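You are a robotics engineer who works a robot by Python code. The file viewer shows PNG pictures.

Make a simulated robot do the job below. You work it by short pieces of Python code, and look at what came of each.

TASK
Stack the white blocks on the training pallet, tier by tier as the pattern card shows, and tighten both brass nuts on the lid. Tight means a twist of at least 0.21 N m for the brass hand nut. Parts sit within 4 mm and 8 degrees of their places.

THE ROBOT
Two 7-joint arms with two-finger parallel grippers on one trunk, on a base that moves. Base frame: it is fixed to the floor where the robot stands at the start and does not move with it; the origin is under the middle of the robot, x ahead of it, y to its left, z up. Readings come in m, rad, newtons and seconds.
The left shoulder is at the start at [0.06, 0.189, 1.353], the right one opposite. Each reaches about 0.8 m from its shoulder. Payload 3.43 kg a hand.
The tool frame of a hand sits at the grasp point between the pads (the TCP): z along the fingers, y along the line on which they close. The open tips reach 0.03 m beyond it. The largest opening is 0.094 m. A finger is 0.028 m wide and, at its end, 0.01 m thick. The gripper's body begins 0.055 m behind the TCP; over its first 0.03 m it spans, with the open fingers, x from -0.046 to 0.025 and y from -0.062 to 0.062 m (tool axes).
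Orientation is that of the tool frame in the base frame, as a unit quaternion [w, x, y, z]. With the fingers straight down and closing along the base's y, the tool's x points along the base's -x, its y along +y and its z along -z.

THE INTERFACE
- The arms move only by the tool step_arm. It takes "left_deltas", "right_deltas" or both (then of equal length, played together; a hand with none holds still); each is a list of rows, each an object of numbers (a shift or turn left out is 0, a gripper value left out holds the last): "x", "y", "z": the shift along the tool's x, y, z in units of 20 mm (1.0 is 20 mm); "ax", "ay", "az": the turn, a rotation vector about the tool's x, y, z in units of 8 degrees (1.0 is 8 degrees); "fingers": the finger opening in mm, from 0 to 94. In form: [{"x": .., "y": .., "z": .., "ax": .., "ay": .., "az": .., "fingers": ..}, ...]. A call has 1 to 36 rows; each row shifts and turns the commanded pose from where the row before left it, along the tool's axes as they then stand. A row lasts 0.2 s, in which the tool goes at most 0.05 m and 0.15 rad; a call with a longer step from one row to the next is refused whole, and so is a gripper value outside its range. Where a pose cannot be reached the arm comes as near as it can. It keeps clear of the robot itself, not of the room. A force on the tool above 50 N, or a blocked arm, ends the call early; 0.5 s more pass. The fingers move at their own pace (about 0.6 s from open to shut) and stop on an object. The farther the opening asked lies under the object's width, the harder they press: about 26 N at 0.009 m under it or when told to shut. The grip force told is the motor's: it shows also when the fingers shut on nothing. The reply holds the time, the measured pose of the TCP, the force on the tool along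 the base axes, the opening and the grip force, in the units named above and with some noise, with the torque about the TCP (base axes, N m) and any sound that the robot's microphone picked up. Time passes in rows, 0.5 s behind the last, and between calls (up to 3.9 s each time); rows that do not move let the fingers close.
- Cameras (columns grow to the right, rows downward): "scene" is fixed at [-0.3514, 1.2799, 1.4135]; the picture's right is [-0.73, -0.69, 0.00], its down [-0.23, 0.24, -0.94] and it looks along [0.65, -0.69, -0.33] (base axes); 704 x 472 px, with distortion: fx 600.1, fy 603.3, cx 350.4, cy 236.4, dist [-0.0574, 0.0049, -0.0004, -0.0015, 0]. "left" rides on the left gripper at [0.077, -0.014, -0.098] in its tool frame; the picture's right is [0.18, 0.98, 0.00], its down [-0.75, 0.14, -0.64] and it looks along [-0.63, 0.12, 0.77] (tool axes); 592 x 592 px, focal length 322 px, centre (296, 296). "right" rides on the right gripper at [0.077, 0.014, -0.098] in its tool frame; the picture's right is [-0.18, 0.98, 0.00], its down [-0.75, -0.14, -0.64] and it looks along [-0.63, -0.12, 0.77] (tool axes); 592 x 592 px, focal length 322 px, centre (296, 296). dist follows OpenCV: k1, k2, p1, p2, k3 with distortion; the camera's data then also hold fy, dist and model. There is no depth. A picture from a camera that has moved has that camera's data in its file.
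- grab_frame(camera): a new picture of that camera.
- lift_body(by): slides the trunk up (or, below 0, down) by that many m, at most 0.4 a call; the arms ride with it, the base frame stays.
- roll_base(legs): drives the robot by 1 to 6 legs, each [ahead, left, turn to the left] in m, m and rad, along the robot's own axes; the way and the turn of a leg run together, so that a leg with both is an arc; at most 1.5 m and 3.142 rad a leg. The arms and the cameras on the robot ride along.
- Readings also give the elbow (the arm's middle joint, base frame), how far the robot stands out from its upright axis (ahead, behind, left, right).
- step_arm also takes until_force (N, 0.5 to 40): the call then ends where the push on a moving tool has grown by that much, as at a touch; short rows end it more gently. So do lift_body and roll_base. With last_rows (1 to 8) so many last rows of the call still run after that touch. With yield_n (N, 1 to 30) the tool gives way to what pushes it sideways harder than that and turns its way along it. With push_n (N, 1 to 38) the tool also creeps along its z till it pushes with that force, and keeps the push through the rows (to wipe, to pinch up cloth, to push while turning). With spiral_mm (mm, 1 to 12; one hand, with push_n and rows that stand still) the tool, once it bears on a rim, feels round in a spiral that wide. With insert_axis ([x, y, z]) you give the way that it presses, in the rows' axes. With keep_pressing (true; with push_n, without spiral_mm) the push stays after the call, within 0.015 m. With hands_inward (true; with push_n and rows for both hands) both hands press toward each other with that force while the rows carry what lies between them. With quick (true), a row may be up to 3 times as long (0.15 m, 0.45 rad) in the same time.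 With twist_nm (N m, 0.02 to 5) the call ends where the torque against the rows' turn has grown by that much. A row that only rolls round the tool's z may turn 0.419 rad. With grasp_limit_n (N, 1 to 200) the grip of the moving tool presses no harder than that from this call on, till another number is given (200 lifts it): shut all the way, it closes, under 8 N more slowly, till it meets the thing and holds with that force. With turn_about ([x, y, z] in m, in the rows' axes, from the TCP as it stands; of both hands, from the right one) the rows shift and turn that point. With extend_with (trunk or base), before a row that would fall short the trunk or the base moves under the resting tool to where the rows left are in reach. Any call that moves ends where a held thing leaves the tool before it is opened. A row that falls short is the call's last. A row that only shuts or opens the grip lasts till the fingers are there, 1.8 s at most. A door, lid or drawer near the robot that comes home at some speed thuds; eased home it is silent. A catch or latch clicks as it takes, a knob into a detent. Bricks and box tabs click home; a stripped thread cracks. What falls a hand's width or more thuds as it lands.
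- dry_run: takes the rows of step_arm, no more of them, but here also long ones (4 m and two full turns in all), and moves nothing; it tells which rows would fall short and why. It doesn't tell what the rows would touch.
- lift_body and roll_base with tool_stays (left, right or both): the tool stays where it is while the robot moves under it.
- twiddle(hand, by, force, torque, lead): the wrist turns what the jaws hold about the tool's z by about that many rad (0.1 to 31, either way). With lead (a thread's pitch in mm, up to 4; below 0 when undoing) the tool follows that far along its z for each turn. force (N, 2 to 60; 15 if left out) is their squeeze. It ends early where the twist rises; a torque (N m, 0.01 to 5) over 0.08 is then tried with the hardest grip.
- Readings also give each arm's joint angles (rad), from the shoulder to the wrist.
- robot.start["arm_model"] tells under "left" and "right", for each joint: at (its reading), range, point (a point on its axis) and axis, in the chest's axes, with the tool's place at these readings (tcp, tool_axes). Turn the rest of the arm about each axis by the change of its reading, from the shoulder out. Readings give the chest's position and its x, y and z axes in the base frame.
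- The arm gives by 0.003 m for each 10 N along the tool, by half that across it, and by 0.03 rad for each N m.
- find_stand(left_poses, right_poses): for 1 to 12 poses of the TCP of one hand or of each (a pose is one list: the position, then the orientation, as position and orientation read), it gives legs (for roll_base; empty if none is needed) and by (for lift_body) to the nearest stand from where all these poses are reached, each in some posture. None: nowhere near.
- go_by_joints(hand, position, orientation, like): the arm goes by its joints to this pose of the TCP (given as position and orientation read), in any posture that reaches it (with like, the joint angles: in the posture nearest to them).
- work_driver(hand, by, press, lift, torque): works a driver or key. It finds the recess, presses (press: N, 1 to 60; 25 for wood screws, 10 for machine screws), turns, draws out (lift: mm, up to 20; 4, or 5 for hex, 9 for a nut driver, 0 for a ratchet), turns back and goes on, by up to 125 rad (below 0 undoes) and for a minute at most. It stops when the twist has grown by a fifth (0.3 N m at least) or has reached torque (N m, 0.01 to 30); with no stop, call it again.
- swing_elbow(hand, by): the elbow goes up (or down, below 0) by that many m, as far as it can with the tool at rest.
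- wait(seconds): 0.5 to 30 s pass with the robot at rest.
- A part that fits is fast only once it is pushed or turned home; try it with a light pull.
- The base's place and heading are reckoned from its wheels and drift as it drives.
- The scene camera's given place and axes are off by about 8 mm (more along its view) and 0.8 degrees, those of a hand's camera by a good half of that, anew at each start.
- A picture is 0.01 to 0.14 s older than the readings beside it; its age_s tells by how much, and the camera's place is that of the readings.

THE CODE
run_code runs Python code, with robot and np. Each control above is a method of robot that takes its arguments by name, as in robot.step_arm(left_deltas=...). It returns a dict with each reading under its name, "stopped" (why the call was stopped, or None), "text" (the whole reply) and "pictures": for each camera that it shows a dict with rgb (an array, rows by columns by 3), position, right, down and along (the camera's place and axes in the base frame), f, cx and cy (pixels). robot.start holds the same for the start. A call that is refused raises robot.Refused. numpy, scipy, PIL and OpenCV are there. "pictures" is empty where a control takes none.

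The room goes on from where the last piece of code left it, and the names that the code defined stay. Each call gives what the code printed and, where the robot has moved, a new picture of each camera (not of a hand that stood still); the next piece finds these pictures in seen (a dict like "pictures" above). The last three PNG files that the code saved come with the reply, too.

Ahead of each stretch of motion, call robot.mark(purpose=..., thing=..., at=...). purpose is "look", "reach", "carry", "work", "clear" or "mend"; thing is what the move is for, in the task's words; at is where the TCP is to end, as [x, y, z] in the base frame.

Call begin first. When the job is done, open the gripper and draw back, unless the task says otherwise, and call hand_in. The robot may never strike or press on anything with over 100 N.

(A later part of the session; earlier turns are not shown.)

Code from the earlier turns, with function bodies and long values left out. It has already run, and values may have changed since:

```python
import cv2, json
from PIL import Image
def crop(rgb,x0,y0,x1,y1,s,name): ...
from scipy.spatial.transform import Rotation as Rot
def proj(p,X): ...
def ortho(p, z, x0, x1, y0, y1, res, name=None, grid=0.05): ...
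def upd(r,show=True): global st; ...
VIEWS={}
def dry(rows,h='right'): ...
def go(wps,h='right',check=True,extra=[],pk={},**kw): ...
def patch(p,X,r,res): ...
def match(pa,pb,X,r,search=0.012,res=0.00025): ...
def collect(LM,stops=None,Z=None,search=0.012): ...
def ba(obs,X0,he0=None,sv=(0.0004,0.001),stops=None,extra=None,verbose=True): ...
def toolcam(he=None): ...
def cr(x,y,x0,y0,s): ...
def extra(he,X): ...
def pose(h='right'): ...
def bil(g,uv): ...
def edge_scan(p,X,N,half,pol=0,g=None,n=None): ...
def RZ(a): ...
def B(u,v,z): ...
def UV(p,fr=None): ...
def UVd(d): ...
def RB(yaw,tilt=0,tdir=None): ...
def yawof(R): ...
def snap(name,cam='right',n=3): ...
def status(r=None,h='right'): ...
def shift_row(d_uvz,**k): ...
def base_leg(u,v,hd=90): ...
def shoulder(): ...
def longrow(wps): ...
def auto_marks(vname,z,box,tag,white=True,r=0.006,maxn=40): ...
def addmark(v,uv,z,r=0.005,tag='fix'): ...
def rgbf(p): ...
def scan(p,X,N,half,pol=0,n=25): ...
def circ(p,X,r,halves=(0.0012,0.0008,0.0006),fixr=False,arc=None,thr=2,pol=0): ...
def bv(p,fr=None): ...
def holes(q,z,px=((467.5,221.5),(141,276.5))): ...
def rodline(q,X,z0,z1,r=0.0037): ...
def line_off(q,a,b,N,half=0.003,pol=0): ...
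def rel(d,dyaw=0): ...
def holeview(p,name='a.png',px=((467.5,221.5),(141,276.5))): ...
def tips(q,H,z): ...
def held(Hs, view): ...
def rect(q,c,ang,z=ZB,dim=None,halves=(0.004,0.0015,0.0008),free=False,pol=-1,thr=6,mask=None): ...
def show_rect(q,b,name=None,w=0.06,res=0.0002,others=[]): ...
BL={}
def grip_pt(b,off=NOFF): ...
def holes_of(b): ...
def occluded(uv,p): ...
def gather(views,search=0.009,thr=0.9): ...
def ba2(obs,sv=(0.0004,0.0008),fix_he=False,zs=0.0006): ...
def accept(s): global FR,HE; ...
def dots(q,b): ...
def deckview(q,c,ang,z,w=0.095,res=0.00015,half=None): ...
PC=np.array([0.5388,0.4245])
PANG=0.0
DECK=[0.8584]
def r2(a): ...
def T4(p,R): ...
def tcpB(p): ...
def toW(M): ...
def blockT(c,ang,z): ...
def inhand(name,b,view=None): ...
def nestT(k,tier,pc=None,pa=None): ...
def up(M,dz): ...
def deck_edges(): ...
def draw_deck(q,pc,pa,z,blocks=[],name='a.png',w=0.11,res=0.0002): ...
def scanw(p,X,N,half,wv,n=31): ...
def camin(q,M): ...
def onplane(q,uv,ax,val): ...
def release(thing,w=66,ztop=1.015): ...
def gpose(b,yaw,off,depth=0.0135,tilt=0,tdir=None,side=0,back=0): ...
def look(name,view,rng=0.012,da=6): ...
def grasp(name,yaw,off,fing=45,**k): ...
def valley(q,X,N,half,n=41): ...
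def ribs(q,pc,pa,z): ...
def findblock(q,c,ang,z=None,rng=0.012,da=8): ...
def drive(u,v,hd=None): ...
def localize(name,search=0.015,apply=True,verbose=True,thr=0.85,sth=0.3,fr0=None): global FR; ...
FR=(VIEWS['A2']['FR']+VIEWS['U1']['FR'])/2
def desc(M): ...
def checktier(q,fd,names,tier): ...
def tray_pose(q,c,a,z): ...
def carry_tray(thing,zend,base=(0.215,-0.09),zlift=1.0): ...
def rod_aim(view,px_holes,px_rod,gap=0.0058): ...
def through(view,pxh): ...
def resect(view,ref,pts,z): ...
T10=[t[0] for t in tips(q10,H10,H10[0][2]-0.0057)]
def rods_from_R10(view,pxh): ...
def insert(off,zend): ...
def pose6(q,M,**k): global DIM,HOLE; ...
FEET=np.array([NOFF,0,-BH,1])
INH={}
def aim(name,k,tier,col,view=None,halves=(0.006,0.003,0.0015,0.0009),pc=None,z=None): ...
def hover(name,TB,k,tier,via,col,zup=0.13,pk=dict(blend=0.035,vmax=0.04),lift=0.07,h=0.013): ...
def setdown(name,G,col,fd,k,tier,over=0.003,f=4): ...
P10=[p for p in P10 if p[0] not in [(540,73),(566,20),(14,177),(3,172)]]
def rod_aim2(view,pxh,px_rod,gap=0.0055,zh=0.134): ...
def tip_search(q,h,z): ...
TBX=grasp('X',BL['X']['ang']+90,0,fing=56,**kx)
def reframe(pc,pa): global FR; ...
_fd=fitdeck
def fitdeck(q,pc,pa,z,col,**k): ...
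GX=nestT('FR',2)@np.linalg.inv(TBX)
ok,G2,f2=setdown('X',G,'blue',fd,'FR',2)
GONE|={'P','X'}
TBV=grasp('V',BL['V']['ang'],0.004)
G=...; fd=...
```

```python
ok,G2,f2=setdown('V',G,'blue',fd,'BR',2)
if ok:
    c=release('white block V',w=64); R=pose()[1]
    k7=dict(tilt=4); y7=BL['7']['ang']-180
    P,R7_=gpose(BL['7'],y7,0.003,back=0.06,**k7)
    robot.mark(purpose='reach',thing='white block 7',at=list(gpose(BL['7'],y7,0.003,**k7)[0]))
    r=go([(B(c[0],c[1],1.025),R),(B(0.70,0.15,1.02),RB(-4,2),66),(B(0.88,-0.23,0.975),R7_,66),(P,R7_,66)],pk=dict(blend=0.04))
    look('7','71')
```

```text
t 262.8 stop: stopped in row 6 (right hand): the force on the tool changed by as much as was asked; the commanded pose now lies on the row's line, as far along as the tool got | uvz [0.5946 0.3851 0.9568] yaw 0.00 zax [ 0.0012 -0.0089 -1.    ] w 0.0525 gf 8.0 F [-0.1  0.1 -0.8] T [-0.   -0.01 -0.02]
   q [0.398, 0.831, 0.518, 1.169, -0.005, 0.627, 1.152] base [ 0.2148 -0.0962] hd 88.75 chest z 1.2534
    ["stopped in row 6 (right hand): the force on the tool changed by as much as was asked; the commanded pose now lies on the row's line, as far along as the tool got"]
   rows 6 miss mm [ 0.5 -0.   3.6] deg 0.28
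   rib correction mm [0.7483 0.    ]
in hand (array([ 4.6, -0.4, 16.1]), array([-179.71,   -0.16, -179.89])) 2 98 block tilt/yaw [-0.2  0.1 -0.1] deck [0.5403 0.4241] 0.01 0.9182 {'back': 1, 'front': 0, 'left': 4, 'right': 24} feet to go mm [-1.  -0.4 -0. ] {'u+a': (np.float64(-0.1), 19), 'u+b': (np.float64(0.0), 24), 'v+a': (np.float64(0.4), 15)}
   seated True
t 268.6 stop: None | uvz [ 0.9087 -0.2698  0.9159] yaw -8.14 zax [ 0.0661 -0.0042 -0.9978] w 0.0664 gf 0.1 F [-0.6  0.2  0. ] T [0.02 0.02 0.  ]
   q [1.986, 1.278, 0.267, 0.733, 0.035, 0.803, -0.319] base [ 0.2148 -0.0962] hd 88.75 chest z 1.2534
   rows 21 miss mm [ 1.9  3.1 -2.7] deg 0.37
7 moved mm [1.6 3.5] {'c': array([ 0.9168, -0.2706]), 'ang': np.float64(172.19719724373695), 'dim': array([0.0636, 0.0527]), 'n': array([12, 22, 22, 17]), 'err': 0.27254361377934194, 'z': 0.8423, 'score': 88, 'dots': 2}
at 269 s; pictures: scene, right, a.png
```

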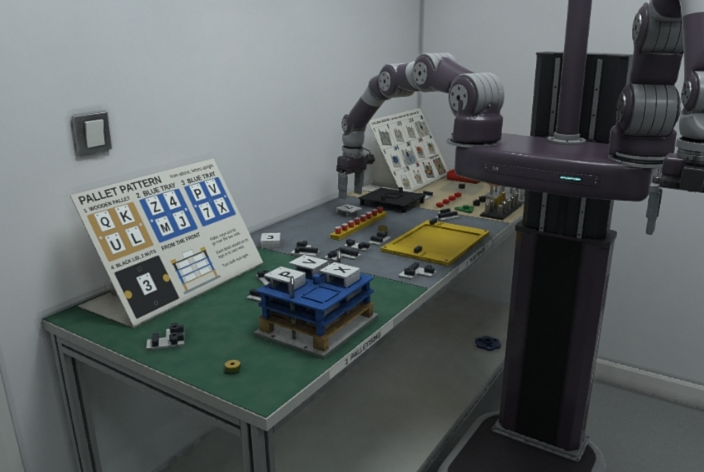

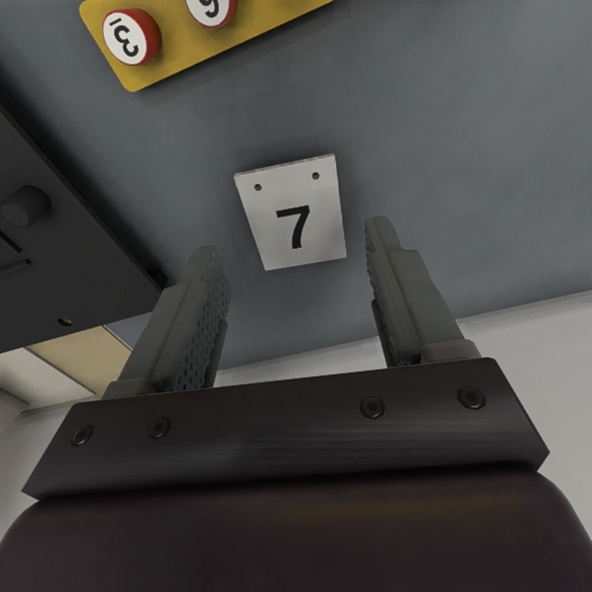

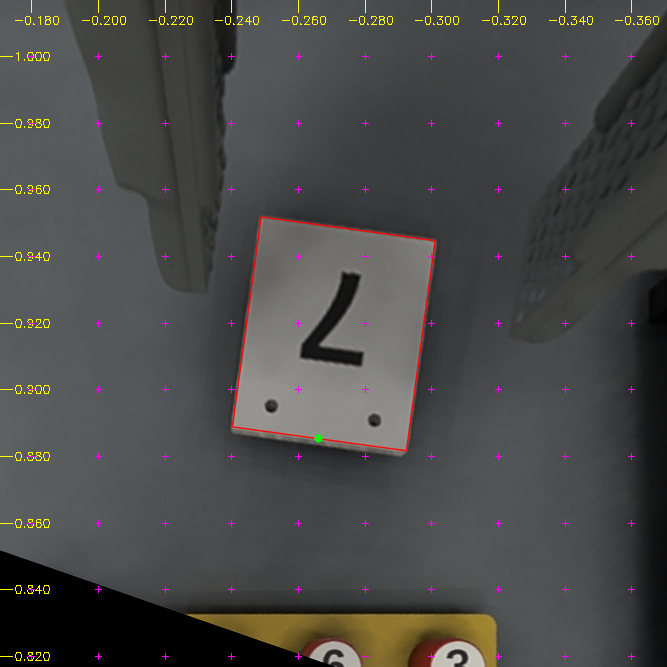

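```python
TB7=grasp('7',BL['7']['ang']-180,0.003,**k7)
if TB7 is not None:
    G,fd=hover('7',TB7,'FL',2,[(B(0.76,-0.02,1.01),RB(60,4)),(B(0.62,0.25,1.025),RB(135,4))],'blue',zup=0.068,lift=0.07,h=0.016)
```

```text
t 271.7 stop: None | uvz [ 0.9116 -0.2707  0.8577] yaw -8.07 zax [ 0.0675 -0.0131 -0.9976] w 0.0523 gf 7.3 F [0.6 0.2 0.5] T [-0.02  0.   -0.02]
   q [1.981, 1.517, 0.176, 0.564, 0.023, 0.815, -0.307] base [ 0.2148 -0.0962] hd 88.75 chest z 1.2534
    ['right_mean force: [-0.12, 0.04, 0.0]']
   rows 8 miss mm [-0.9 -0.7 -1. ] deg 0.34
in hand [-0.0033 -0.0003  0.0157] [22 21 22  9] 74 turned -0.3
t 278.7 stop: None | uvz [0.5063 0.4607 0.9713] yaw 179.90 zax [-0.0631  0.0058 -0.998 ] w 0.0523 gf 7.4 F [ 0.2  0.8 -0.5] T [-0.03  0.01  0.03]
   q [0.208, 0.956, 0.435, 0.944, 0.087, 0.817, -1.862] base [ 0.2148 -0.0962] hd 88.75 chest z 1.2535
   rows 29 miss mm [-5.6 -3.5 -0. ] deg 0.36
in hand (array([-3.8, -0.3, 16.4]), array([179.53,   4.18,  -0.11])) 2 101 block tilt/yaw [-0.1 -0.6  0. ] deck [0.5389 0.4251] -0.09 0.9176 {'back': 0, 'front': 1, 'left': 26, 'right': 16} feet to go mm [  6.    4.1 -15.2] {'u-a': (np.float64(-0.3), 8), 'v-a': (np.float64(-0.3), 22), 'v-b': (np.float64(-0.4), 11)}
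at 279 s; pictures: scene, right, a.png
```

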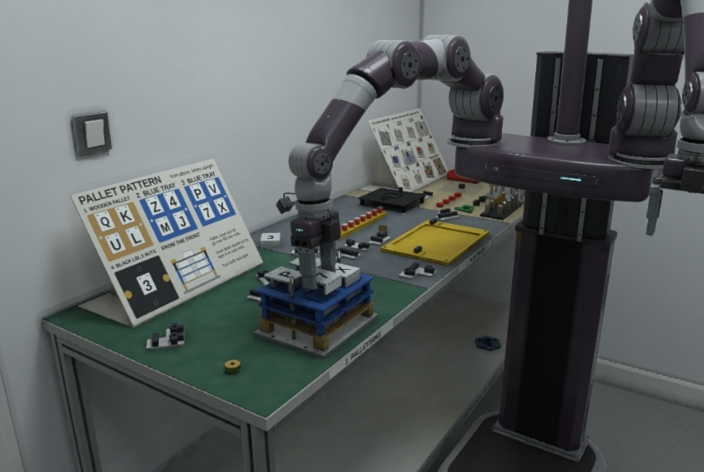

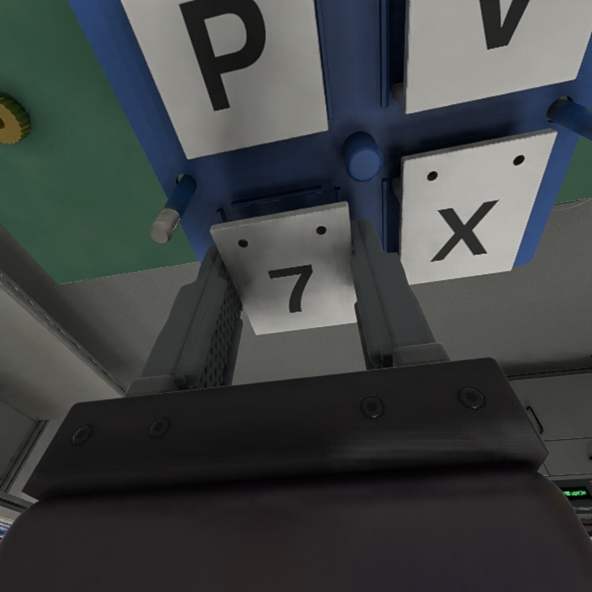

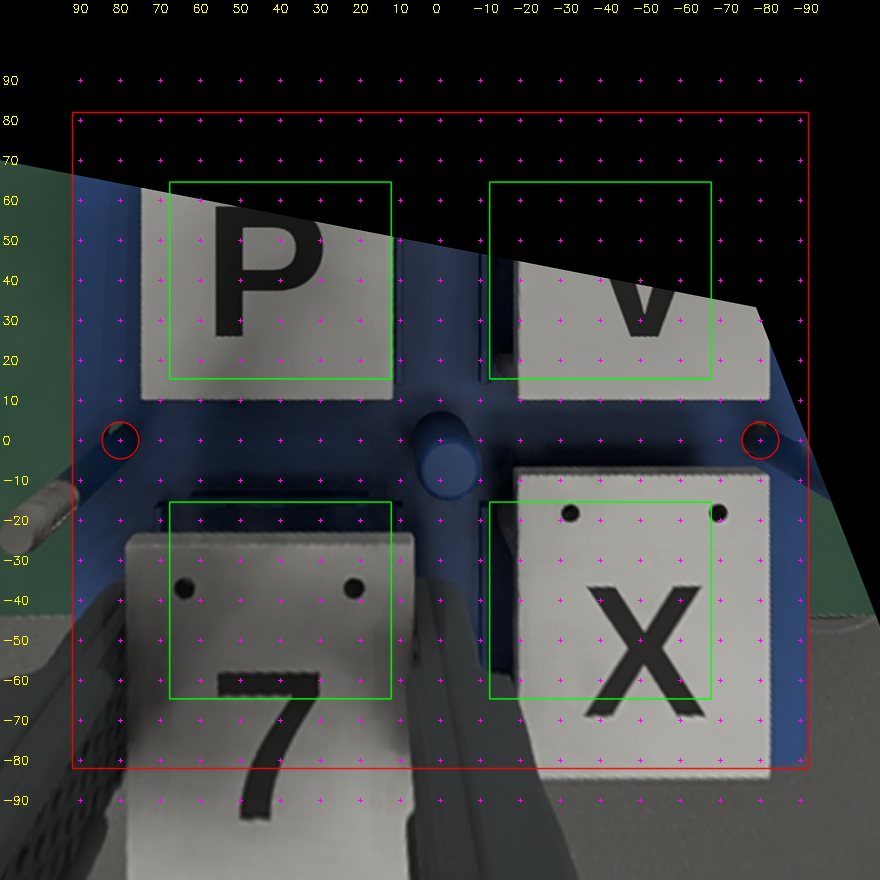

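```python
ok,G2,f2=setdown('7',G,'blue',fd,'FL',2)
print(ok)
status()
```

```text
t 280.6 stop: stopped in row 7 (right hand): the force on the tool changed by as much as was asked; the commanded pose now lies on the row's line, as far along as the tool got | uvz [0.5126 0.4672 0.958 ] yaw 179.95 zax [-0.0664  0.0068 -0.9978] w 0.0523 gf 7.3 F [-1.4  0.4  0.1] T [0.02 0.03 0.04]
   q [0.218, 1.019, 0.414, 0.897, 0.089, 0.824, -1.873] base [ 0.2148 -0.0962] hd 88.75 chest z 1.2535
    ["stopped in row 7 (right hand): the force on the tool changed by as much as was asked; the commanded pose now lies on the row's line, as far along as the tool got"]
   rows 8 miss mm [0.2 2.5 4.8] deg 0.25
in hand (array([-3.9, -0.4, 16.1]), array([179.55,   3.89,  -0.03])) 2 99 block tilt/yaw [-0.1 -0.1 -0. ] deck [0.5383 0.4269] 0.04 0.9178 {'back': 0, 'front': 2, 'left': 23, 'right': 11} feet to go mm [-0.7 -0.8 -2. ] {'v-a': (np.float64(-0.5), 33), 'v-b': (np.float64(-0.5), 22)}
   seated False
False
t 280.6 stop: stopped in row 7 (right hand): the force on the tool changed by as much as was asked; the commanded pose now lies on the row's line, as far along as the tool got | uvz [0.5126 0.4672 0.958 ] yaw 179.95 zax [-0.0664  0.0068 -0.9978] w 0.0523 gf 7.3 F [-1.4  0.4  0.1] T [0.02 0.03 0.04]
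   q [0.218, 1.019, 0.414, 0.897, 0.089, 0.824, -1.873] base [ 0.2148 -0.0962] hd 88.75 chest z 1.2535
at 281 s; pictures: scene, right, a.png
```

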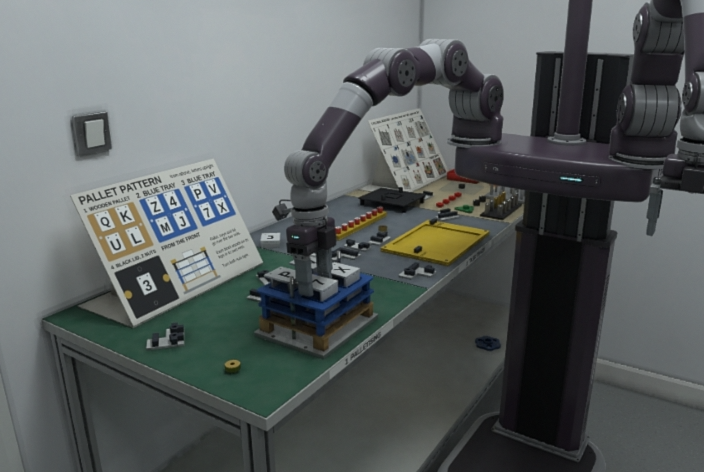

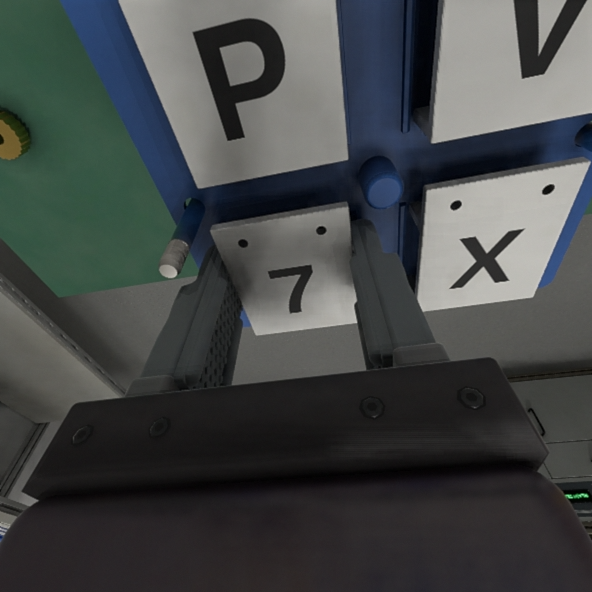

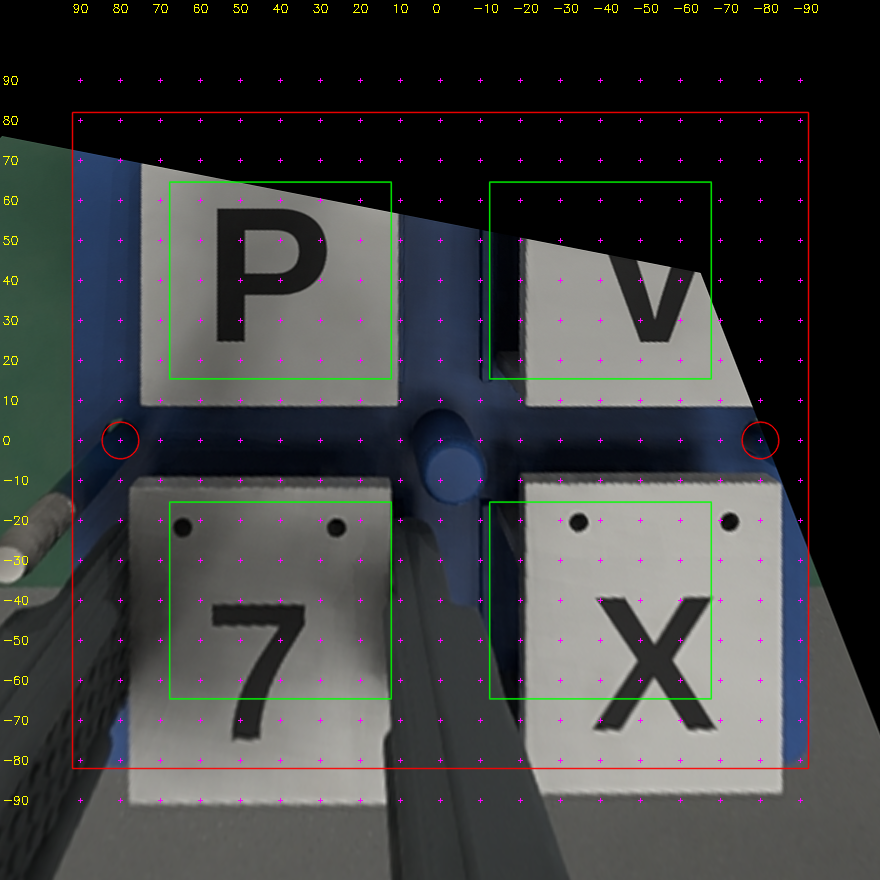

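```python
import inspect
for nm in ['7d']:
    q=bv(nm)
    checktier(q,f2,{'P':'BL','V':'BR','7':'FL','X':'FR'},2)
for k in range(2):
    snap('7d%d'%k); q=bv('7d%d'%k); f3=fitdeck(q,f2[0],f2[1],f2[2],'blue',halves=(0.003,0.0015,0.0009),zs=0.0015); print(f3)
    checktier(q,f3,{'P':'BL','7':'FL','X':'FR'},2)
    print('tcp',tcpB(VIEWS['7d%d'%k])[:3,3])
for nm in ['Xd','Vd','Pd','7d']:
    if nm in VIEWS: print(nm,tcpB(VIEWS[nm])[:3,3], desc(INH[nm[0]]), (tcpB(VIEWS[nm])@INH[nm[0]]@FEET)[:3])
crop(bv('7d'),170,150,450,360,'b.png',4) if False else None
```

```text
P BL off [ 1.1 -1.   0.2] [ 0.15  0.16 -0.08] dots 0 pts 54
V BR off [ 0.9 -0.7 -0. ] [ 0.02 -0.04 -0.04] dots 0 pts 32
7 FL off [0.6 0.8 1.9] [-0.05 -0.07 -0.06] dots 2 pts 99
X FR off [ 0.6 -0.5  0.1] [ 0.13 -0.18  0.09] dots 2 pts 119
(array([0.5384, 0.4269]), np.float64(0.009681225518160736), np.float64(0.9177763314935002), {'back': 0, 'front': 2, 'left': 23, 'right': 11})
P BL off [ 1.  -0.9  0.2] [ 0.17  0.17 -0.05] dots 0 pts 54
7 FL off [0.5 0.8 1.9] [-0.05 -0.06 -0.03] dots 2 pts 100
X FR off [ 0.6 -0.6  0.1] [ 0.13 -0.18  0.12] dots 2 pts 119
tcp [0.5126 0.4672 0.958 ]
(array([0.5384, 0.4269]), np.float64(-0.013579330031377299), np.float64(0.9178008376304049), {'back': 0, 'front': 2, 'left': 23, 'right': 11})
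P BL off [ 1.  -0.9  0.1] [ 0.16  0.16 -0.03] dots 0 pts 54
7 FL off [0.5 0.8 1.9] [-0.06 -0.07 -0.01] dots 2 pts 100
X FR off [ 0.6 -0.6  0.1] [ 0.12 -0.18  0.14] dots 2 pts 119
tcp [0.5126 0.4672 0.958 ]
Xd [0.5094 0.3806 0.9583] (array([ 0.1, -0.3, 18.1]), array([161.04,  -0.25, -90.2 ])) [0.501  0.3864 0.9188]
Vd [0.5946 0.3851 0.9568] (array([ 4.6, -0.4, 16.1]), array([-179.71,   -0.16, -179.89])) [0.5814 0.3845 0.9183]
Pd [0.589  0.4637 0.9577] (array([ 0.7, -0.3, 17.4]), array([164.  ,   0.05, -90.12])) [0.5808 0.4677 0.9183]
7d [0.5126 0.4672 0.958 ] (array([-3.9, -0.4, 16.1]), array([179.55,   3.89,  -0.03])) [0.499  0.4676 0.9197]
at 281 s; pictures: none, as the robot has not moved
```

```python
c=UV(pose()[0])
robot.mark(purpose='carry',thing='white block 7',at=list(B(c[0],c[1]-0.0015,c[2]-0.002)))
p,R=pose()
def srow(d_uvz,R=None):
    R=pose()[1] if R is None else R
    dw=B(*d_uvz)-B(0,0,0); t=R.inv().apply(dw)/0.02
    return dict(x=float(t[0]),y=float(t[1]),z=float(t[2]))
rows=[srow((0,-0.0008,0.0005)),srow((0,-0.0008,0)),srow((0,0,-0.0012)),srow((0,0,-0.0012)),srow((0,0,-0.0012)),srow((0,0,-0.0012)),{}]
r=upd(robot.step_arm(right_deltas=rows,until_force=4),False); status(r)
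snap('7e'); q=bv('7e'); f3=fitdeck(q,f2[0],f2[1],f2[2],'blue',halves=(0.003,0.0015,0.0009),zs=0.0015); print(f3)
checktier(q,f3,{'P':'BL','7':'FL','X':'FR'},2)
```

```text
t 282.2 stop: None | uvz [0.5123 0.465  0.9571] yaw -179.95 zax [-0.0661  0.0054 -0.9978] w 0.0523 gf 7.3 F [-0.7  0.4  2.4] T [0.02 0.07 0.01]
   q [0.218, 1.019, 0.419, 0.899, 0.089, 0.815, -1.874] base [ 0.2148 -0.0962] hd 88.75 chest z 1.2535
(array([0.5387, 0.4261]), np.float64(0.08515420732144029), np.float64(0.9189672931969812), {'back': 0, 'front': 2, 'left': 25, 'right': 11})
P BL off [ 0.4 -0.7 -0. ] [ 0.05  0.13 -0.07] dots 0 pts 54
7 FL off [-0.1 -0.7 -0.2] [-0.11 -0.05 -0.01] dots 2 pts 102
X FR off [ 0.1 -0.3  0.1] [ 0.   -0.18  0.15] dots 2 pts 116
at 282 s; pictures: scene
```

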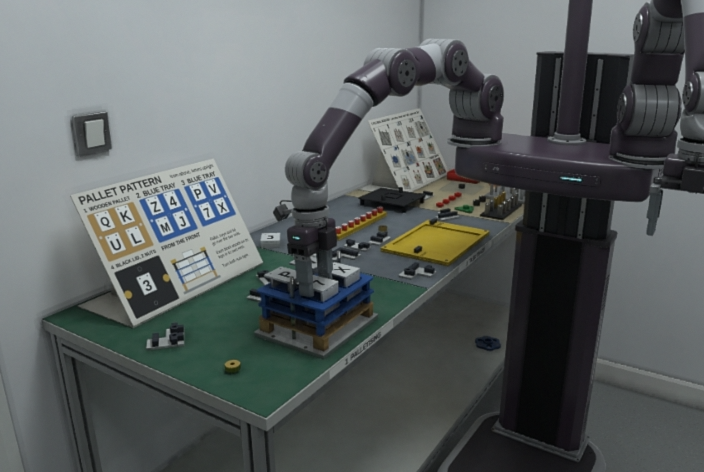

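```python
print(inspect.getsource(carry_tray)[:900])
for nm in VIEWS:
    q=bv(nm)
    if q['rgb'].shape[0]!=592: continue
    X=np.array([0.853,-0.456,0.849]); uv=proj(q,X)[0]
    if (X-q['position'])@q['along']>0.05 and uv.min()>0 and uv.max()<592: print(nm,uv.round(0),q['position'].round(3),tcpB(VIEWS[nm])[:3,3] if nm[0]!='L' else '')
Image.fromarray(VIEWS['T3g']['rgb']).save('a.png'); Image.fromarray(VIEWS['S3']['rgb']).save('b.png'); Image.fromarray(VIEWS['T3b']['rgb']).save('c.png')
```

```text
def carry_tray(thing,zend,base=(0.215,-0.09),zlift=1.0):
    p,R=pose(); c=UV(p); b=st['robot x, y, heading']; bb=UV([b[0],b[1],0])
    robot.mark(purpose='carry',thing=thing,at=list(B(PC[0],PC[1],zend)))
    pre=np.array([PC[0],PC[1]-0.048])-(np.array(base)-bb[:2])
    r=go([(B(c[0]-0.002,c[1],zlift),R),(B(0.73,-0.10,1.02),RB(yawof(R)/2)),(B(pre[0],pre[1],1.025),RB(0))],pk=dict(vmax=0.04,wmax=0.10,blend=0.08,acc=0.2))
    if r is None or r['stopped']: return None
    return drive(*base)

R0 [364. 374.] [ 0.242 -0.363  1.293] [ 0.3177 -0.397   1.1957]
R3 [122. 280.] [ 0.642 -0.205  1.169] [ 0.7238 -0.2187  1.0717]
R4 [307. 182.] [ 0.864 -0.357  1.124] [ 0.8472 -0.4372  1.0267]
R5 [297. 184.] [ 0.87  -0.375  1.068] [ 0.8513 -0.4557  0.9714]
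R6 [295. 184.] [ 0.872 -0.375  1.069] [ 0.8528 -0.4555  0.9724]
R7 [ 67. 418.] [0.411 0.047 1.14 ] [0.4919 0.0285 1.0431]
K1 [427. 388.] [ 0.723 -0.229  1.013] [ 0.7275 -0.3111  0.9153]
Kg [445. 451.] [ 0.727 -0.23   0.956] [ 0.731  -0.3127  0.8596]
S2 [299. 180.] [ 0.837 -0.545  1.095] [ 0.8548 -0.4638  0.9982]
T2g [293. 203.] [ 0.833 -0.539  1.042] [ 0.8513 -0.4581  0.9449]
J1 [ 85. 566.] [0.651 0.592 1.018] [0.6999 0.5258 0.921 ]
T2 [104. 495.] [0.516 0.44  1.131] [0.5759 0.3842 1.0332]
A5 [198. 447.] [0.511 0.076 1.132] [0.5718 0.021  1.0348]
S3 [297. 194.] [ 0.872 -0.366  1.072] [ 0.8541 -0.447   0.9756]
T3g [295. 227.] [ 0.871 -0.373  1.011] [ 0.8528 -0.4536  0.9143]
at 282 s; pictures: a.png, b.png, c.png
```

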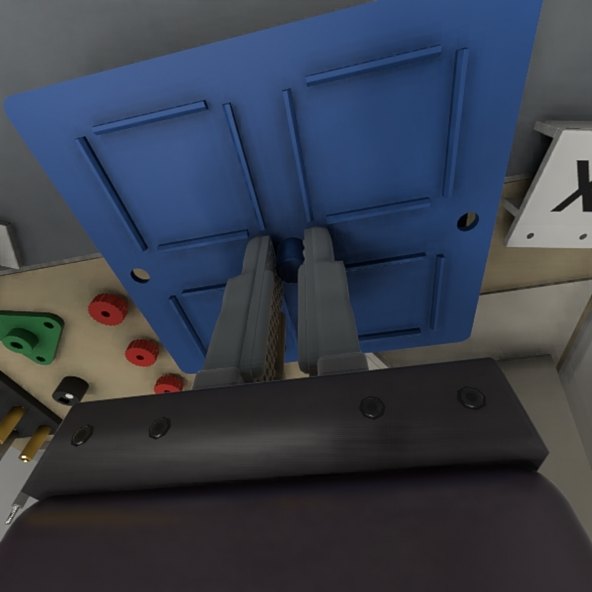

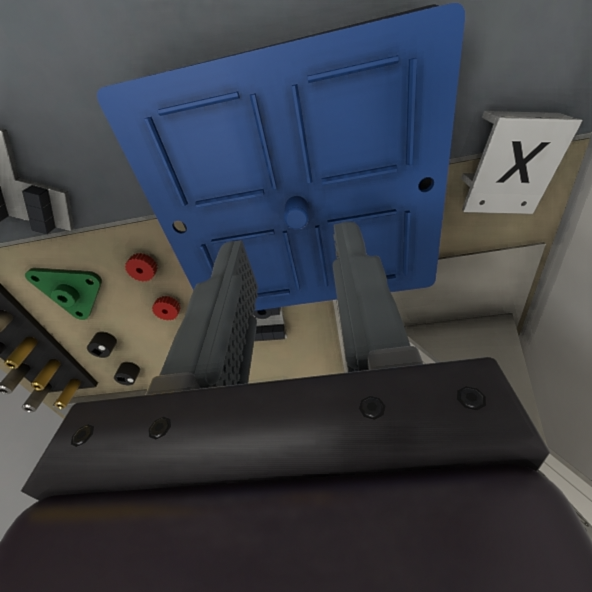

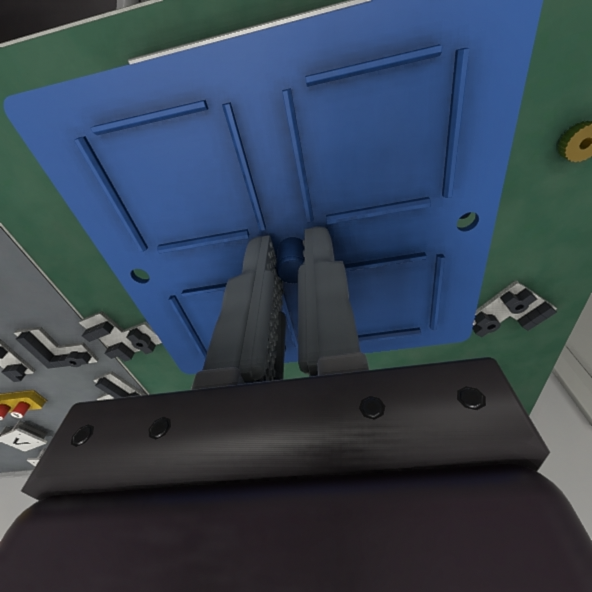

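```python
q0=bv('T3g'); T0=tcpB(VIEWS['T3g'])
def simview(T):
    D=T@np.linalg.inv(T0); q=dict(q0)
    q['position']=D[:3,:3]@q0['position']+D[:3,3]
    for k in ['right','down','along']: q[k]=D[:3,:3]@q0[k]
    return q
def TB_(u,v,z,yaw): return T4(np.array([u,v,z]),RZ(np.radians(yaw))*Rot.from_quat([0,1,0,0]))
im=VIEWS['T3g']['rgb'].copy()
for nm,(du,yaw) in {'Af':(-0.06,0),'Ab':(0.06,0),'Bf90':(-0.06,90),'Bf-90':(-0.06,-90),'Af180':(-0.06,180)}.items():
    q=simview(TB_(PC[0]+du,PC[1],1.003,yaw))
    for s in (1,-1):
        uv=proj(q,np.array([PC[0],PC[1]+s*0.08,0.9665]))[0]; print(nm,s,uv.round(0),occluded(uv,q))
        cv2.circle(im,(int(uv[0]),int(uv[1])),7,(255,255,0),1); cv2.putText(im,nm,(int(uv[0])+8,int(uv[1])),0,0.4,(255,255,0),1)
Image.fromarray(im).save('a.png')
print(T10,P10[:3],len(P10))
Image.fromarray(VIEWS['R10']['rgb']).save('b.png')
```

```text
Af 1 [452. 317.] False
Af -1 [188. 351.] False
Ab 1 [492.  61.] False
Ab -1 [ 66. 155.] False
Bf90 1 [228. 367.] False
Bf90 -1 [81. 85.] False
Bf-90 1 [435.  -4.] False
Bf-90 -1 [414. 345.] False
Af180 1 [ 66. 155.] False
Af180 -1 [492.  61.] False
[array([0.5381, 0.5043, 0.9614]), array([0.5384, 0.3444, 0.9614])] [((584, 146), 0.831), ((485, 325), 0.8368), ((517, 301), 0.8368)] 21
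at 282 s; pictures: a.png, b.png
```

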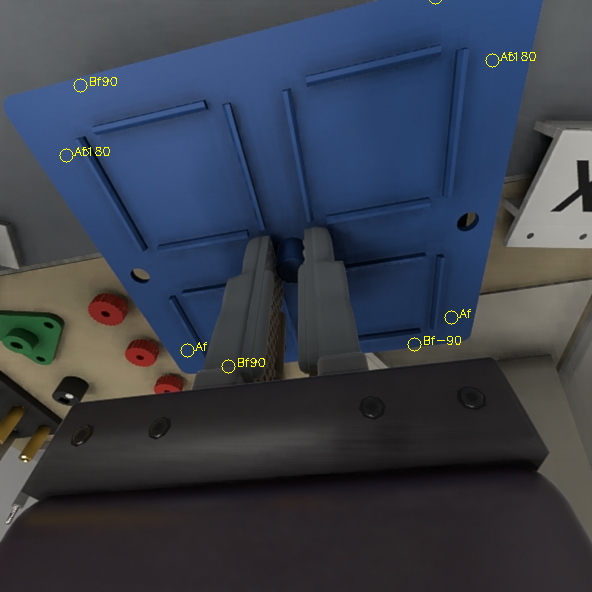

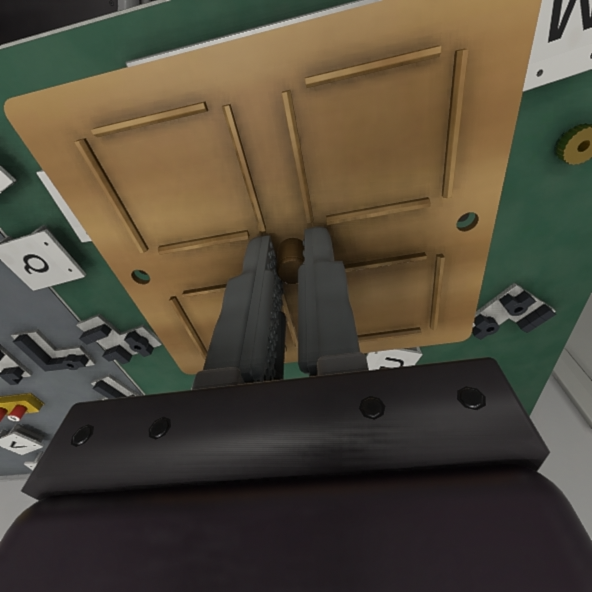

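```python
c=UV(pose()[0]); R=pose()[1]
for tl in (0,4,8,12):
    Rg=RB(90,tl,-90); zax=RZ(-FR[2]).apply(Rg.apply([0,0,1]))
    tcp=np.array([0.853,-0.396,0.8555])-0.03*zax
    w=[(B(c[0],c[1],1.03),R),(B(0.70,0.15,1.03),RB(150)),(B(0.80,-0.2,1.0),RB(110)),(B(*(tcp+[-0.005,0.01,0.06])),Rg),(B(*tcp),Rg)]
    print(tl,zax.round(3),dry(longrow(w))[:500])
```

```text
0 [ 0.  0. -1.] right hand would fall short: row 4, 5 (row 4: joint 6 at its end (1 is at the shoulder); short by 0.008 m and 0.017 rad; no clear posture reaches the last pose from here; it does with the base -0.1 m ahead and 0.0 to the left; it does with the tool turned by [-0.14, -0.227, 0.0] rad about the base axes; with extend_with the robot looks for a place from which the rows are in reach)
4 [-0.    -0.07  -0.998] right hand would fall short: row 5 (row 5: joint 6 at its end (1 is at the shoulder); short by 0.006 m and 0.0 rad; the last pose is in reach with the trunk moved by -0.05 m; with extend_with the robot looks for a place from which the rows are in reach)
8 [-0.    -0.139 -0.99 ] every row is in reach
12 [-0.    -0.208 -0.978] every row is in reach
at 282 s; pictures: scene
```

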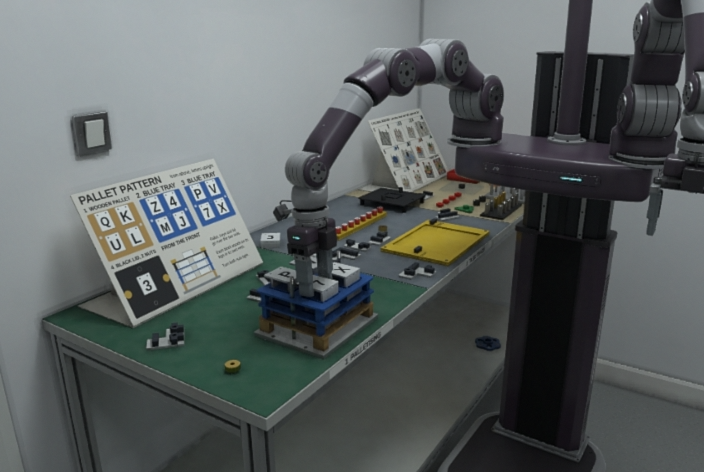

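```python
for dv in (0.15,0.17,0.19):
    o=np.array([0,-dv,0]); print('dv',dv)
    for nm,X,yw in [('nut2',(0.735,-0.184,0.853),0),('nut1',(0.575,0.64,0.853),0),('b3',(0.945,0.09,0.86),-52)]:
        X=np.array(X)+o
        w=[(B(c[0],c[1],1.03),R),(B(0.75,0.15,1.0),RB(60)),(B(*(X+[0,0,0.06])),RB(yw)),(B(*X),RB(yw))]
        print('  ',nm,dry(longrow(w))[:230])
am=robot.start['arm_model']['right']; print([j['range'] for j in am['joints']] if 'joints' in am else am)
```

```text
dv 0.15
   nut2 right hand would fall short: row 3, 4 (row 3: joint 1 at its end (1 is at the shoulder); short by 0.006 m and 0.017 rad; no clear posture reaches the last pose from here; it does with the base -0.071 m ahead and 0.071 to the left;
   nut1 every row is in reach
   b3 every row is in reach
dv 0.17
   nut2 right hand would fall short: row 3, 4 (row 3: joint 1 at its end (1 is at the shoulder); short by 0.025 m and 0.052 rad; no clear posture reaches the last pose from here; it does with the base -0.071 m ahead and 0.071 to the left;
   nut1 every row is in reach
   b3 every row is in reach
dv 0.19
   nut2 right hand would fall short: row 3, 4 (row 3: joint 1 at its end (1 is at the shoulder); short by 0.046 m and 0.087 rad; no clear posture reaches the last pose from here; it does with the base -0.071 m ahead and 0.071 to the left;
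   nut1 every row is in reach
   b3 every row is in reach
{'at': [0.39183, 0.31695, 0.35901, 1.8668, 0.00017, 0.59865, -0.392], 'range': [[-2.25147, 2.25147], [-0.31416, 2.70526], [-0.45379, 1.65806], [0.03491, 2.56563], [-2.86234, 2.86234], [-2.00713, 0.95993], [-3.00197, 3.00197]], 'point': [[0.0584, -0.1888, -0.0995], [0.0583, -0.1888, 0.0005], [0.1038, -0.2077, 0.1514], [0.2205, -0.2559, 0.2537], [0.2922, -0.2855, 0.2018], [0.3882, -0.3251, 0.05], [0.3883, -0.3251, -0.02]], 'axis': [[0.0013, 0.0, -1.0], [0.3818, 0.9242, 0.0004], [0.3818, 0.9242, 0.0004], [0.3818, 0.9242, 0.0004], [0.522, -0.2152, -0.8253], [0.3819, 0.9242, 0.0005], [0.0015, -0.0001, -1.0]], 'slides': [False, False, False, False, False, False, False], 'tcp': [0.3885, -0.3251, -0.155], 'tool_axes': [[-1.0, -0.0002, -0.0015], [-0.0002, 1.0, -0.0001], [0.0015, -0.0001, -1.0]]}
at 282 s; pictures: scene
```

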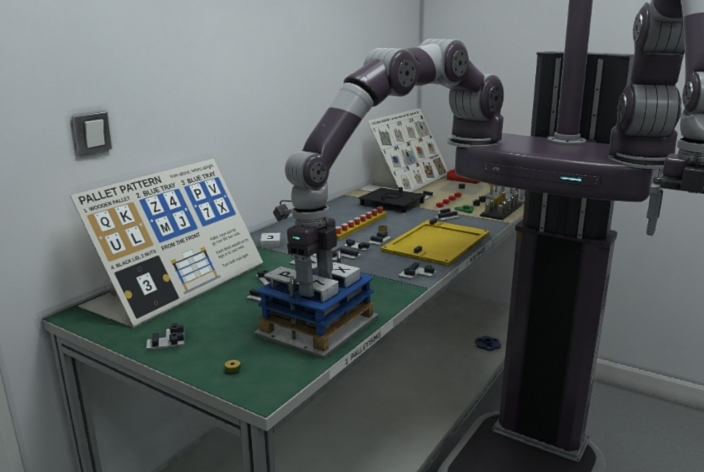

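```python
c=release('white block 7',w=64); R=pose()[1]
r=go([(B(c[0],c[1],1.01),R),(B(0.56,0.40,1.035),RB(170))],pk=dict(vmax=0.035,blend=0.03))
snap('T3'); q=bv('T3'); fd3=fitdeck(q,PC,PANG,DECK[2],'blue'); print(fd3)
checktier(q,fd3,{'P':'BL','V':'BR','7':'FL','X':'FR'},2)
```

```text
t 284.5 stop: None | uvz [0.5593 0.3978 1.0351] yaw 170.45 zax [-0.003  -0.0005 -1.    ] w 0.0645 gf 0.0 F [ 0.6 -0.2  0.3] T [-0.04 -0.03  0.  ]
   q [0.323, 0.63, 0.534, 1.22, 0.002, 0.761, -1.751] base [ 0.2148 -0.0962] hd 88.75 chest z 1.2535
   rows 6 miss mm [-0.7 -2.2  0.1] deg 0.48
(array([0.54  , 0.4242]), np.float64(0.18813985535430608), np.float64(0.9186488010559819), {'back': 38, 'front': 0, 'left': 21, 'right': 34})
P BL off [-0.5 -0.4 -0.2] [-0.24 -0.28 -0.18] dots 2 pts 120
V BR off [-0.7  0.1 -0.1] [ 0.03 -0.57 -0.1 ] dots 2 pts 120
7 FL off [-0.2 -0.8  0.2] [-0.21 -0.65  0.13] dots 1 pts 73
X FR off [-0.6  0.2 -0.3] [ 0.09 -0.5   0.04] dots 2 pts 97
at 285 s; pictures: scene, right
```

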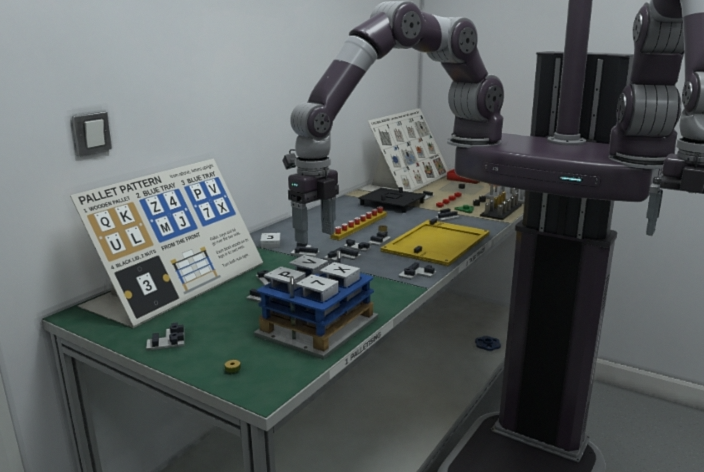

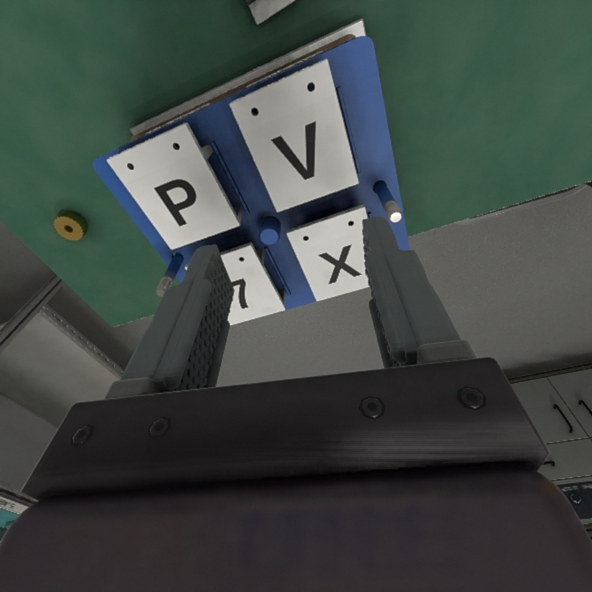

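```python
Rg=RB(90,8,-90); zax=RZ(-FR[2]).apply(Rg.apply([0,0,1]))
tcp=np.array([0.853,-0.396,0.8555])-0.03*zax
robot.mark(purpose='reach',thing='black lid',at=list(B(*tcp)))
r=go([(B(0.72,0.12,1.03),RB(140),44),(B(0.81,-0.24,1.0),RB(105,5,-90),44),(B(*(tcp+[0,0.004,0.05])),Rg,44)],pk=dict(vmax=0.045,blend=0.1))
snap('Ld1'); q=bv('Ld1')
im=ortho(q,0.849,0.74,0.97,-0.56,-0.35,0.00025,None,0.02)
im=(255*(np.clip(im/255.,0,1)**0.55)).astype(np.uint8); Image.fromarray(im).save('a.png')
```

```text
t 289.9 stop: None | uvz [ 0.8527 -0.3862  0.9382] yaw 89.68 zax [ 0.0006 -0.1438 -0.9896] w 0.0443 gf 0.0 F [-0.4 -0.4  0.6] T [-0.01  0.    0.  ]
   q [2.162, 1.267, 0.258, 0.682, -0.155, 0.855, -2.082] base [ 0.2148 -0.0962] hd 88.75 chest z 1.2531
   rows 22 miss mm [-0.3  1.6  2.9] deg 0.42
at 290 s; pictures: scene, right, a.png
```

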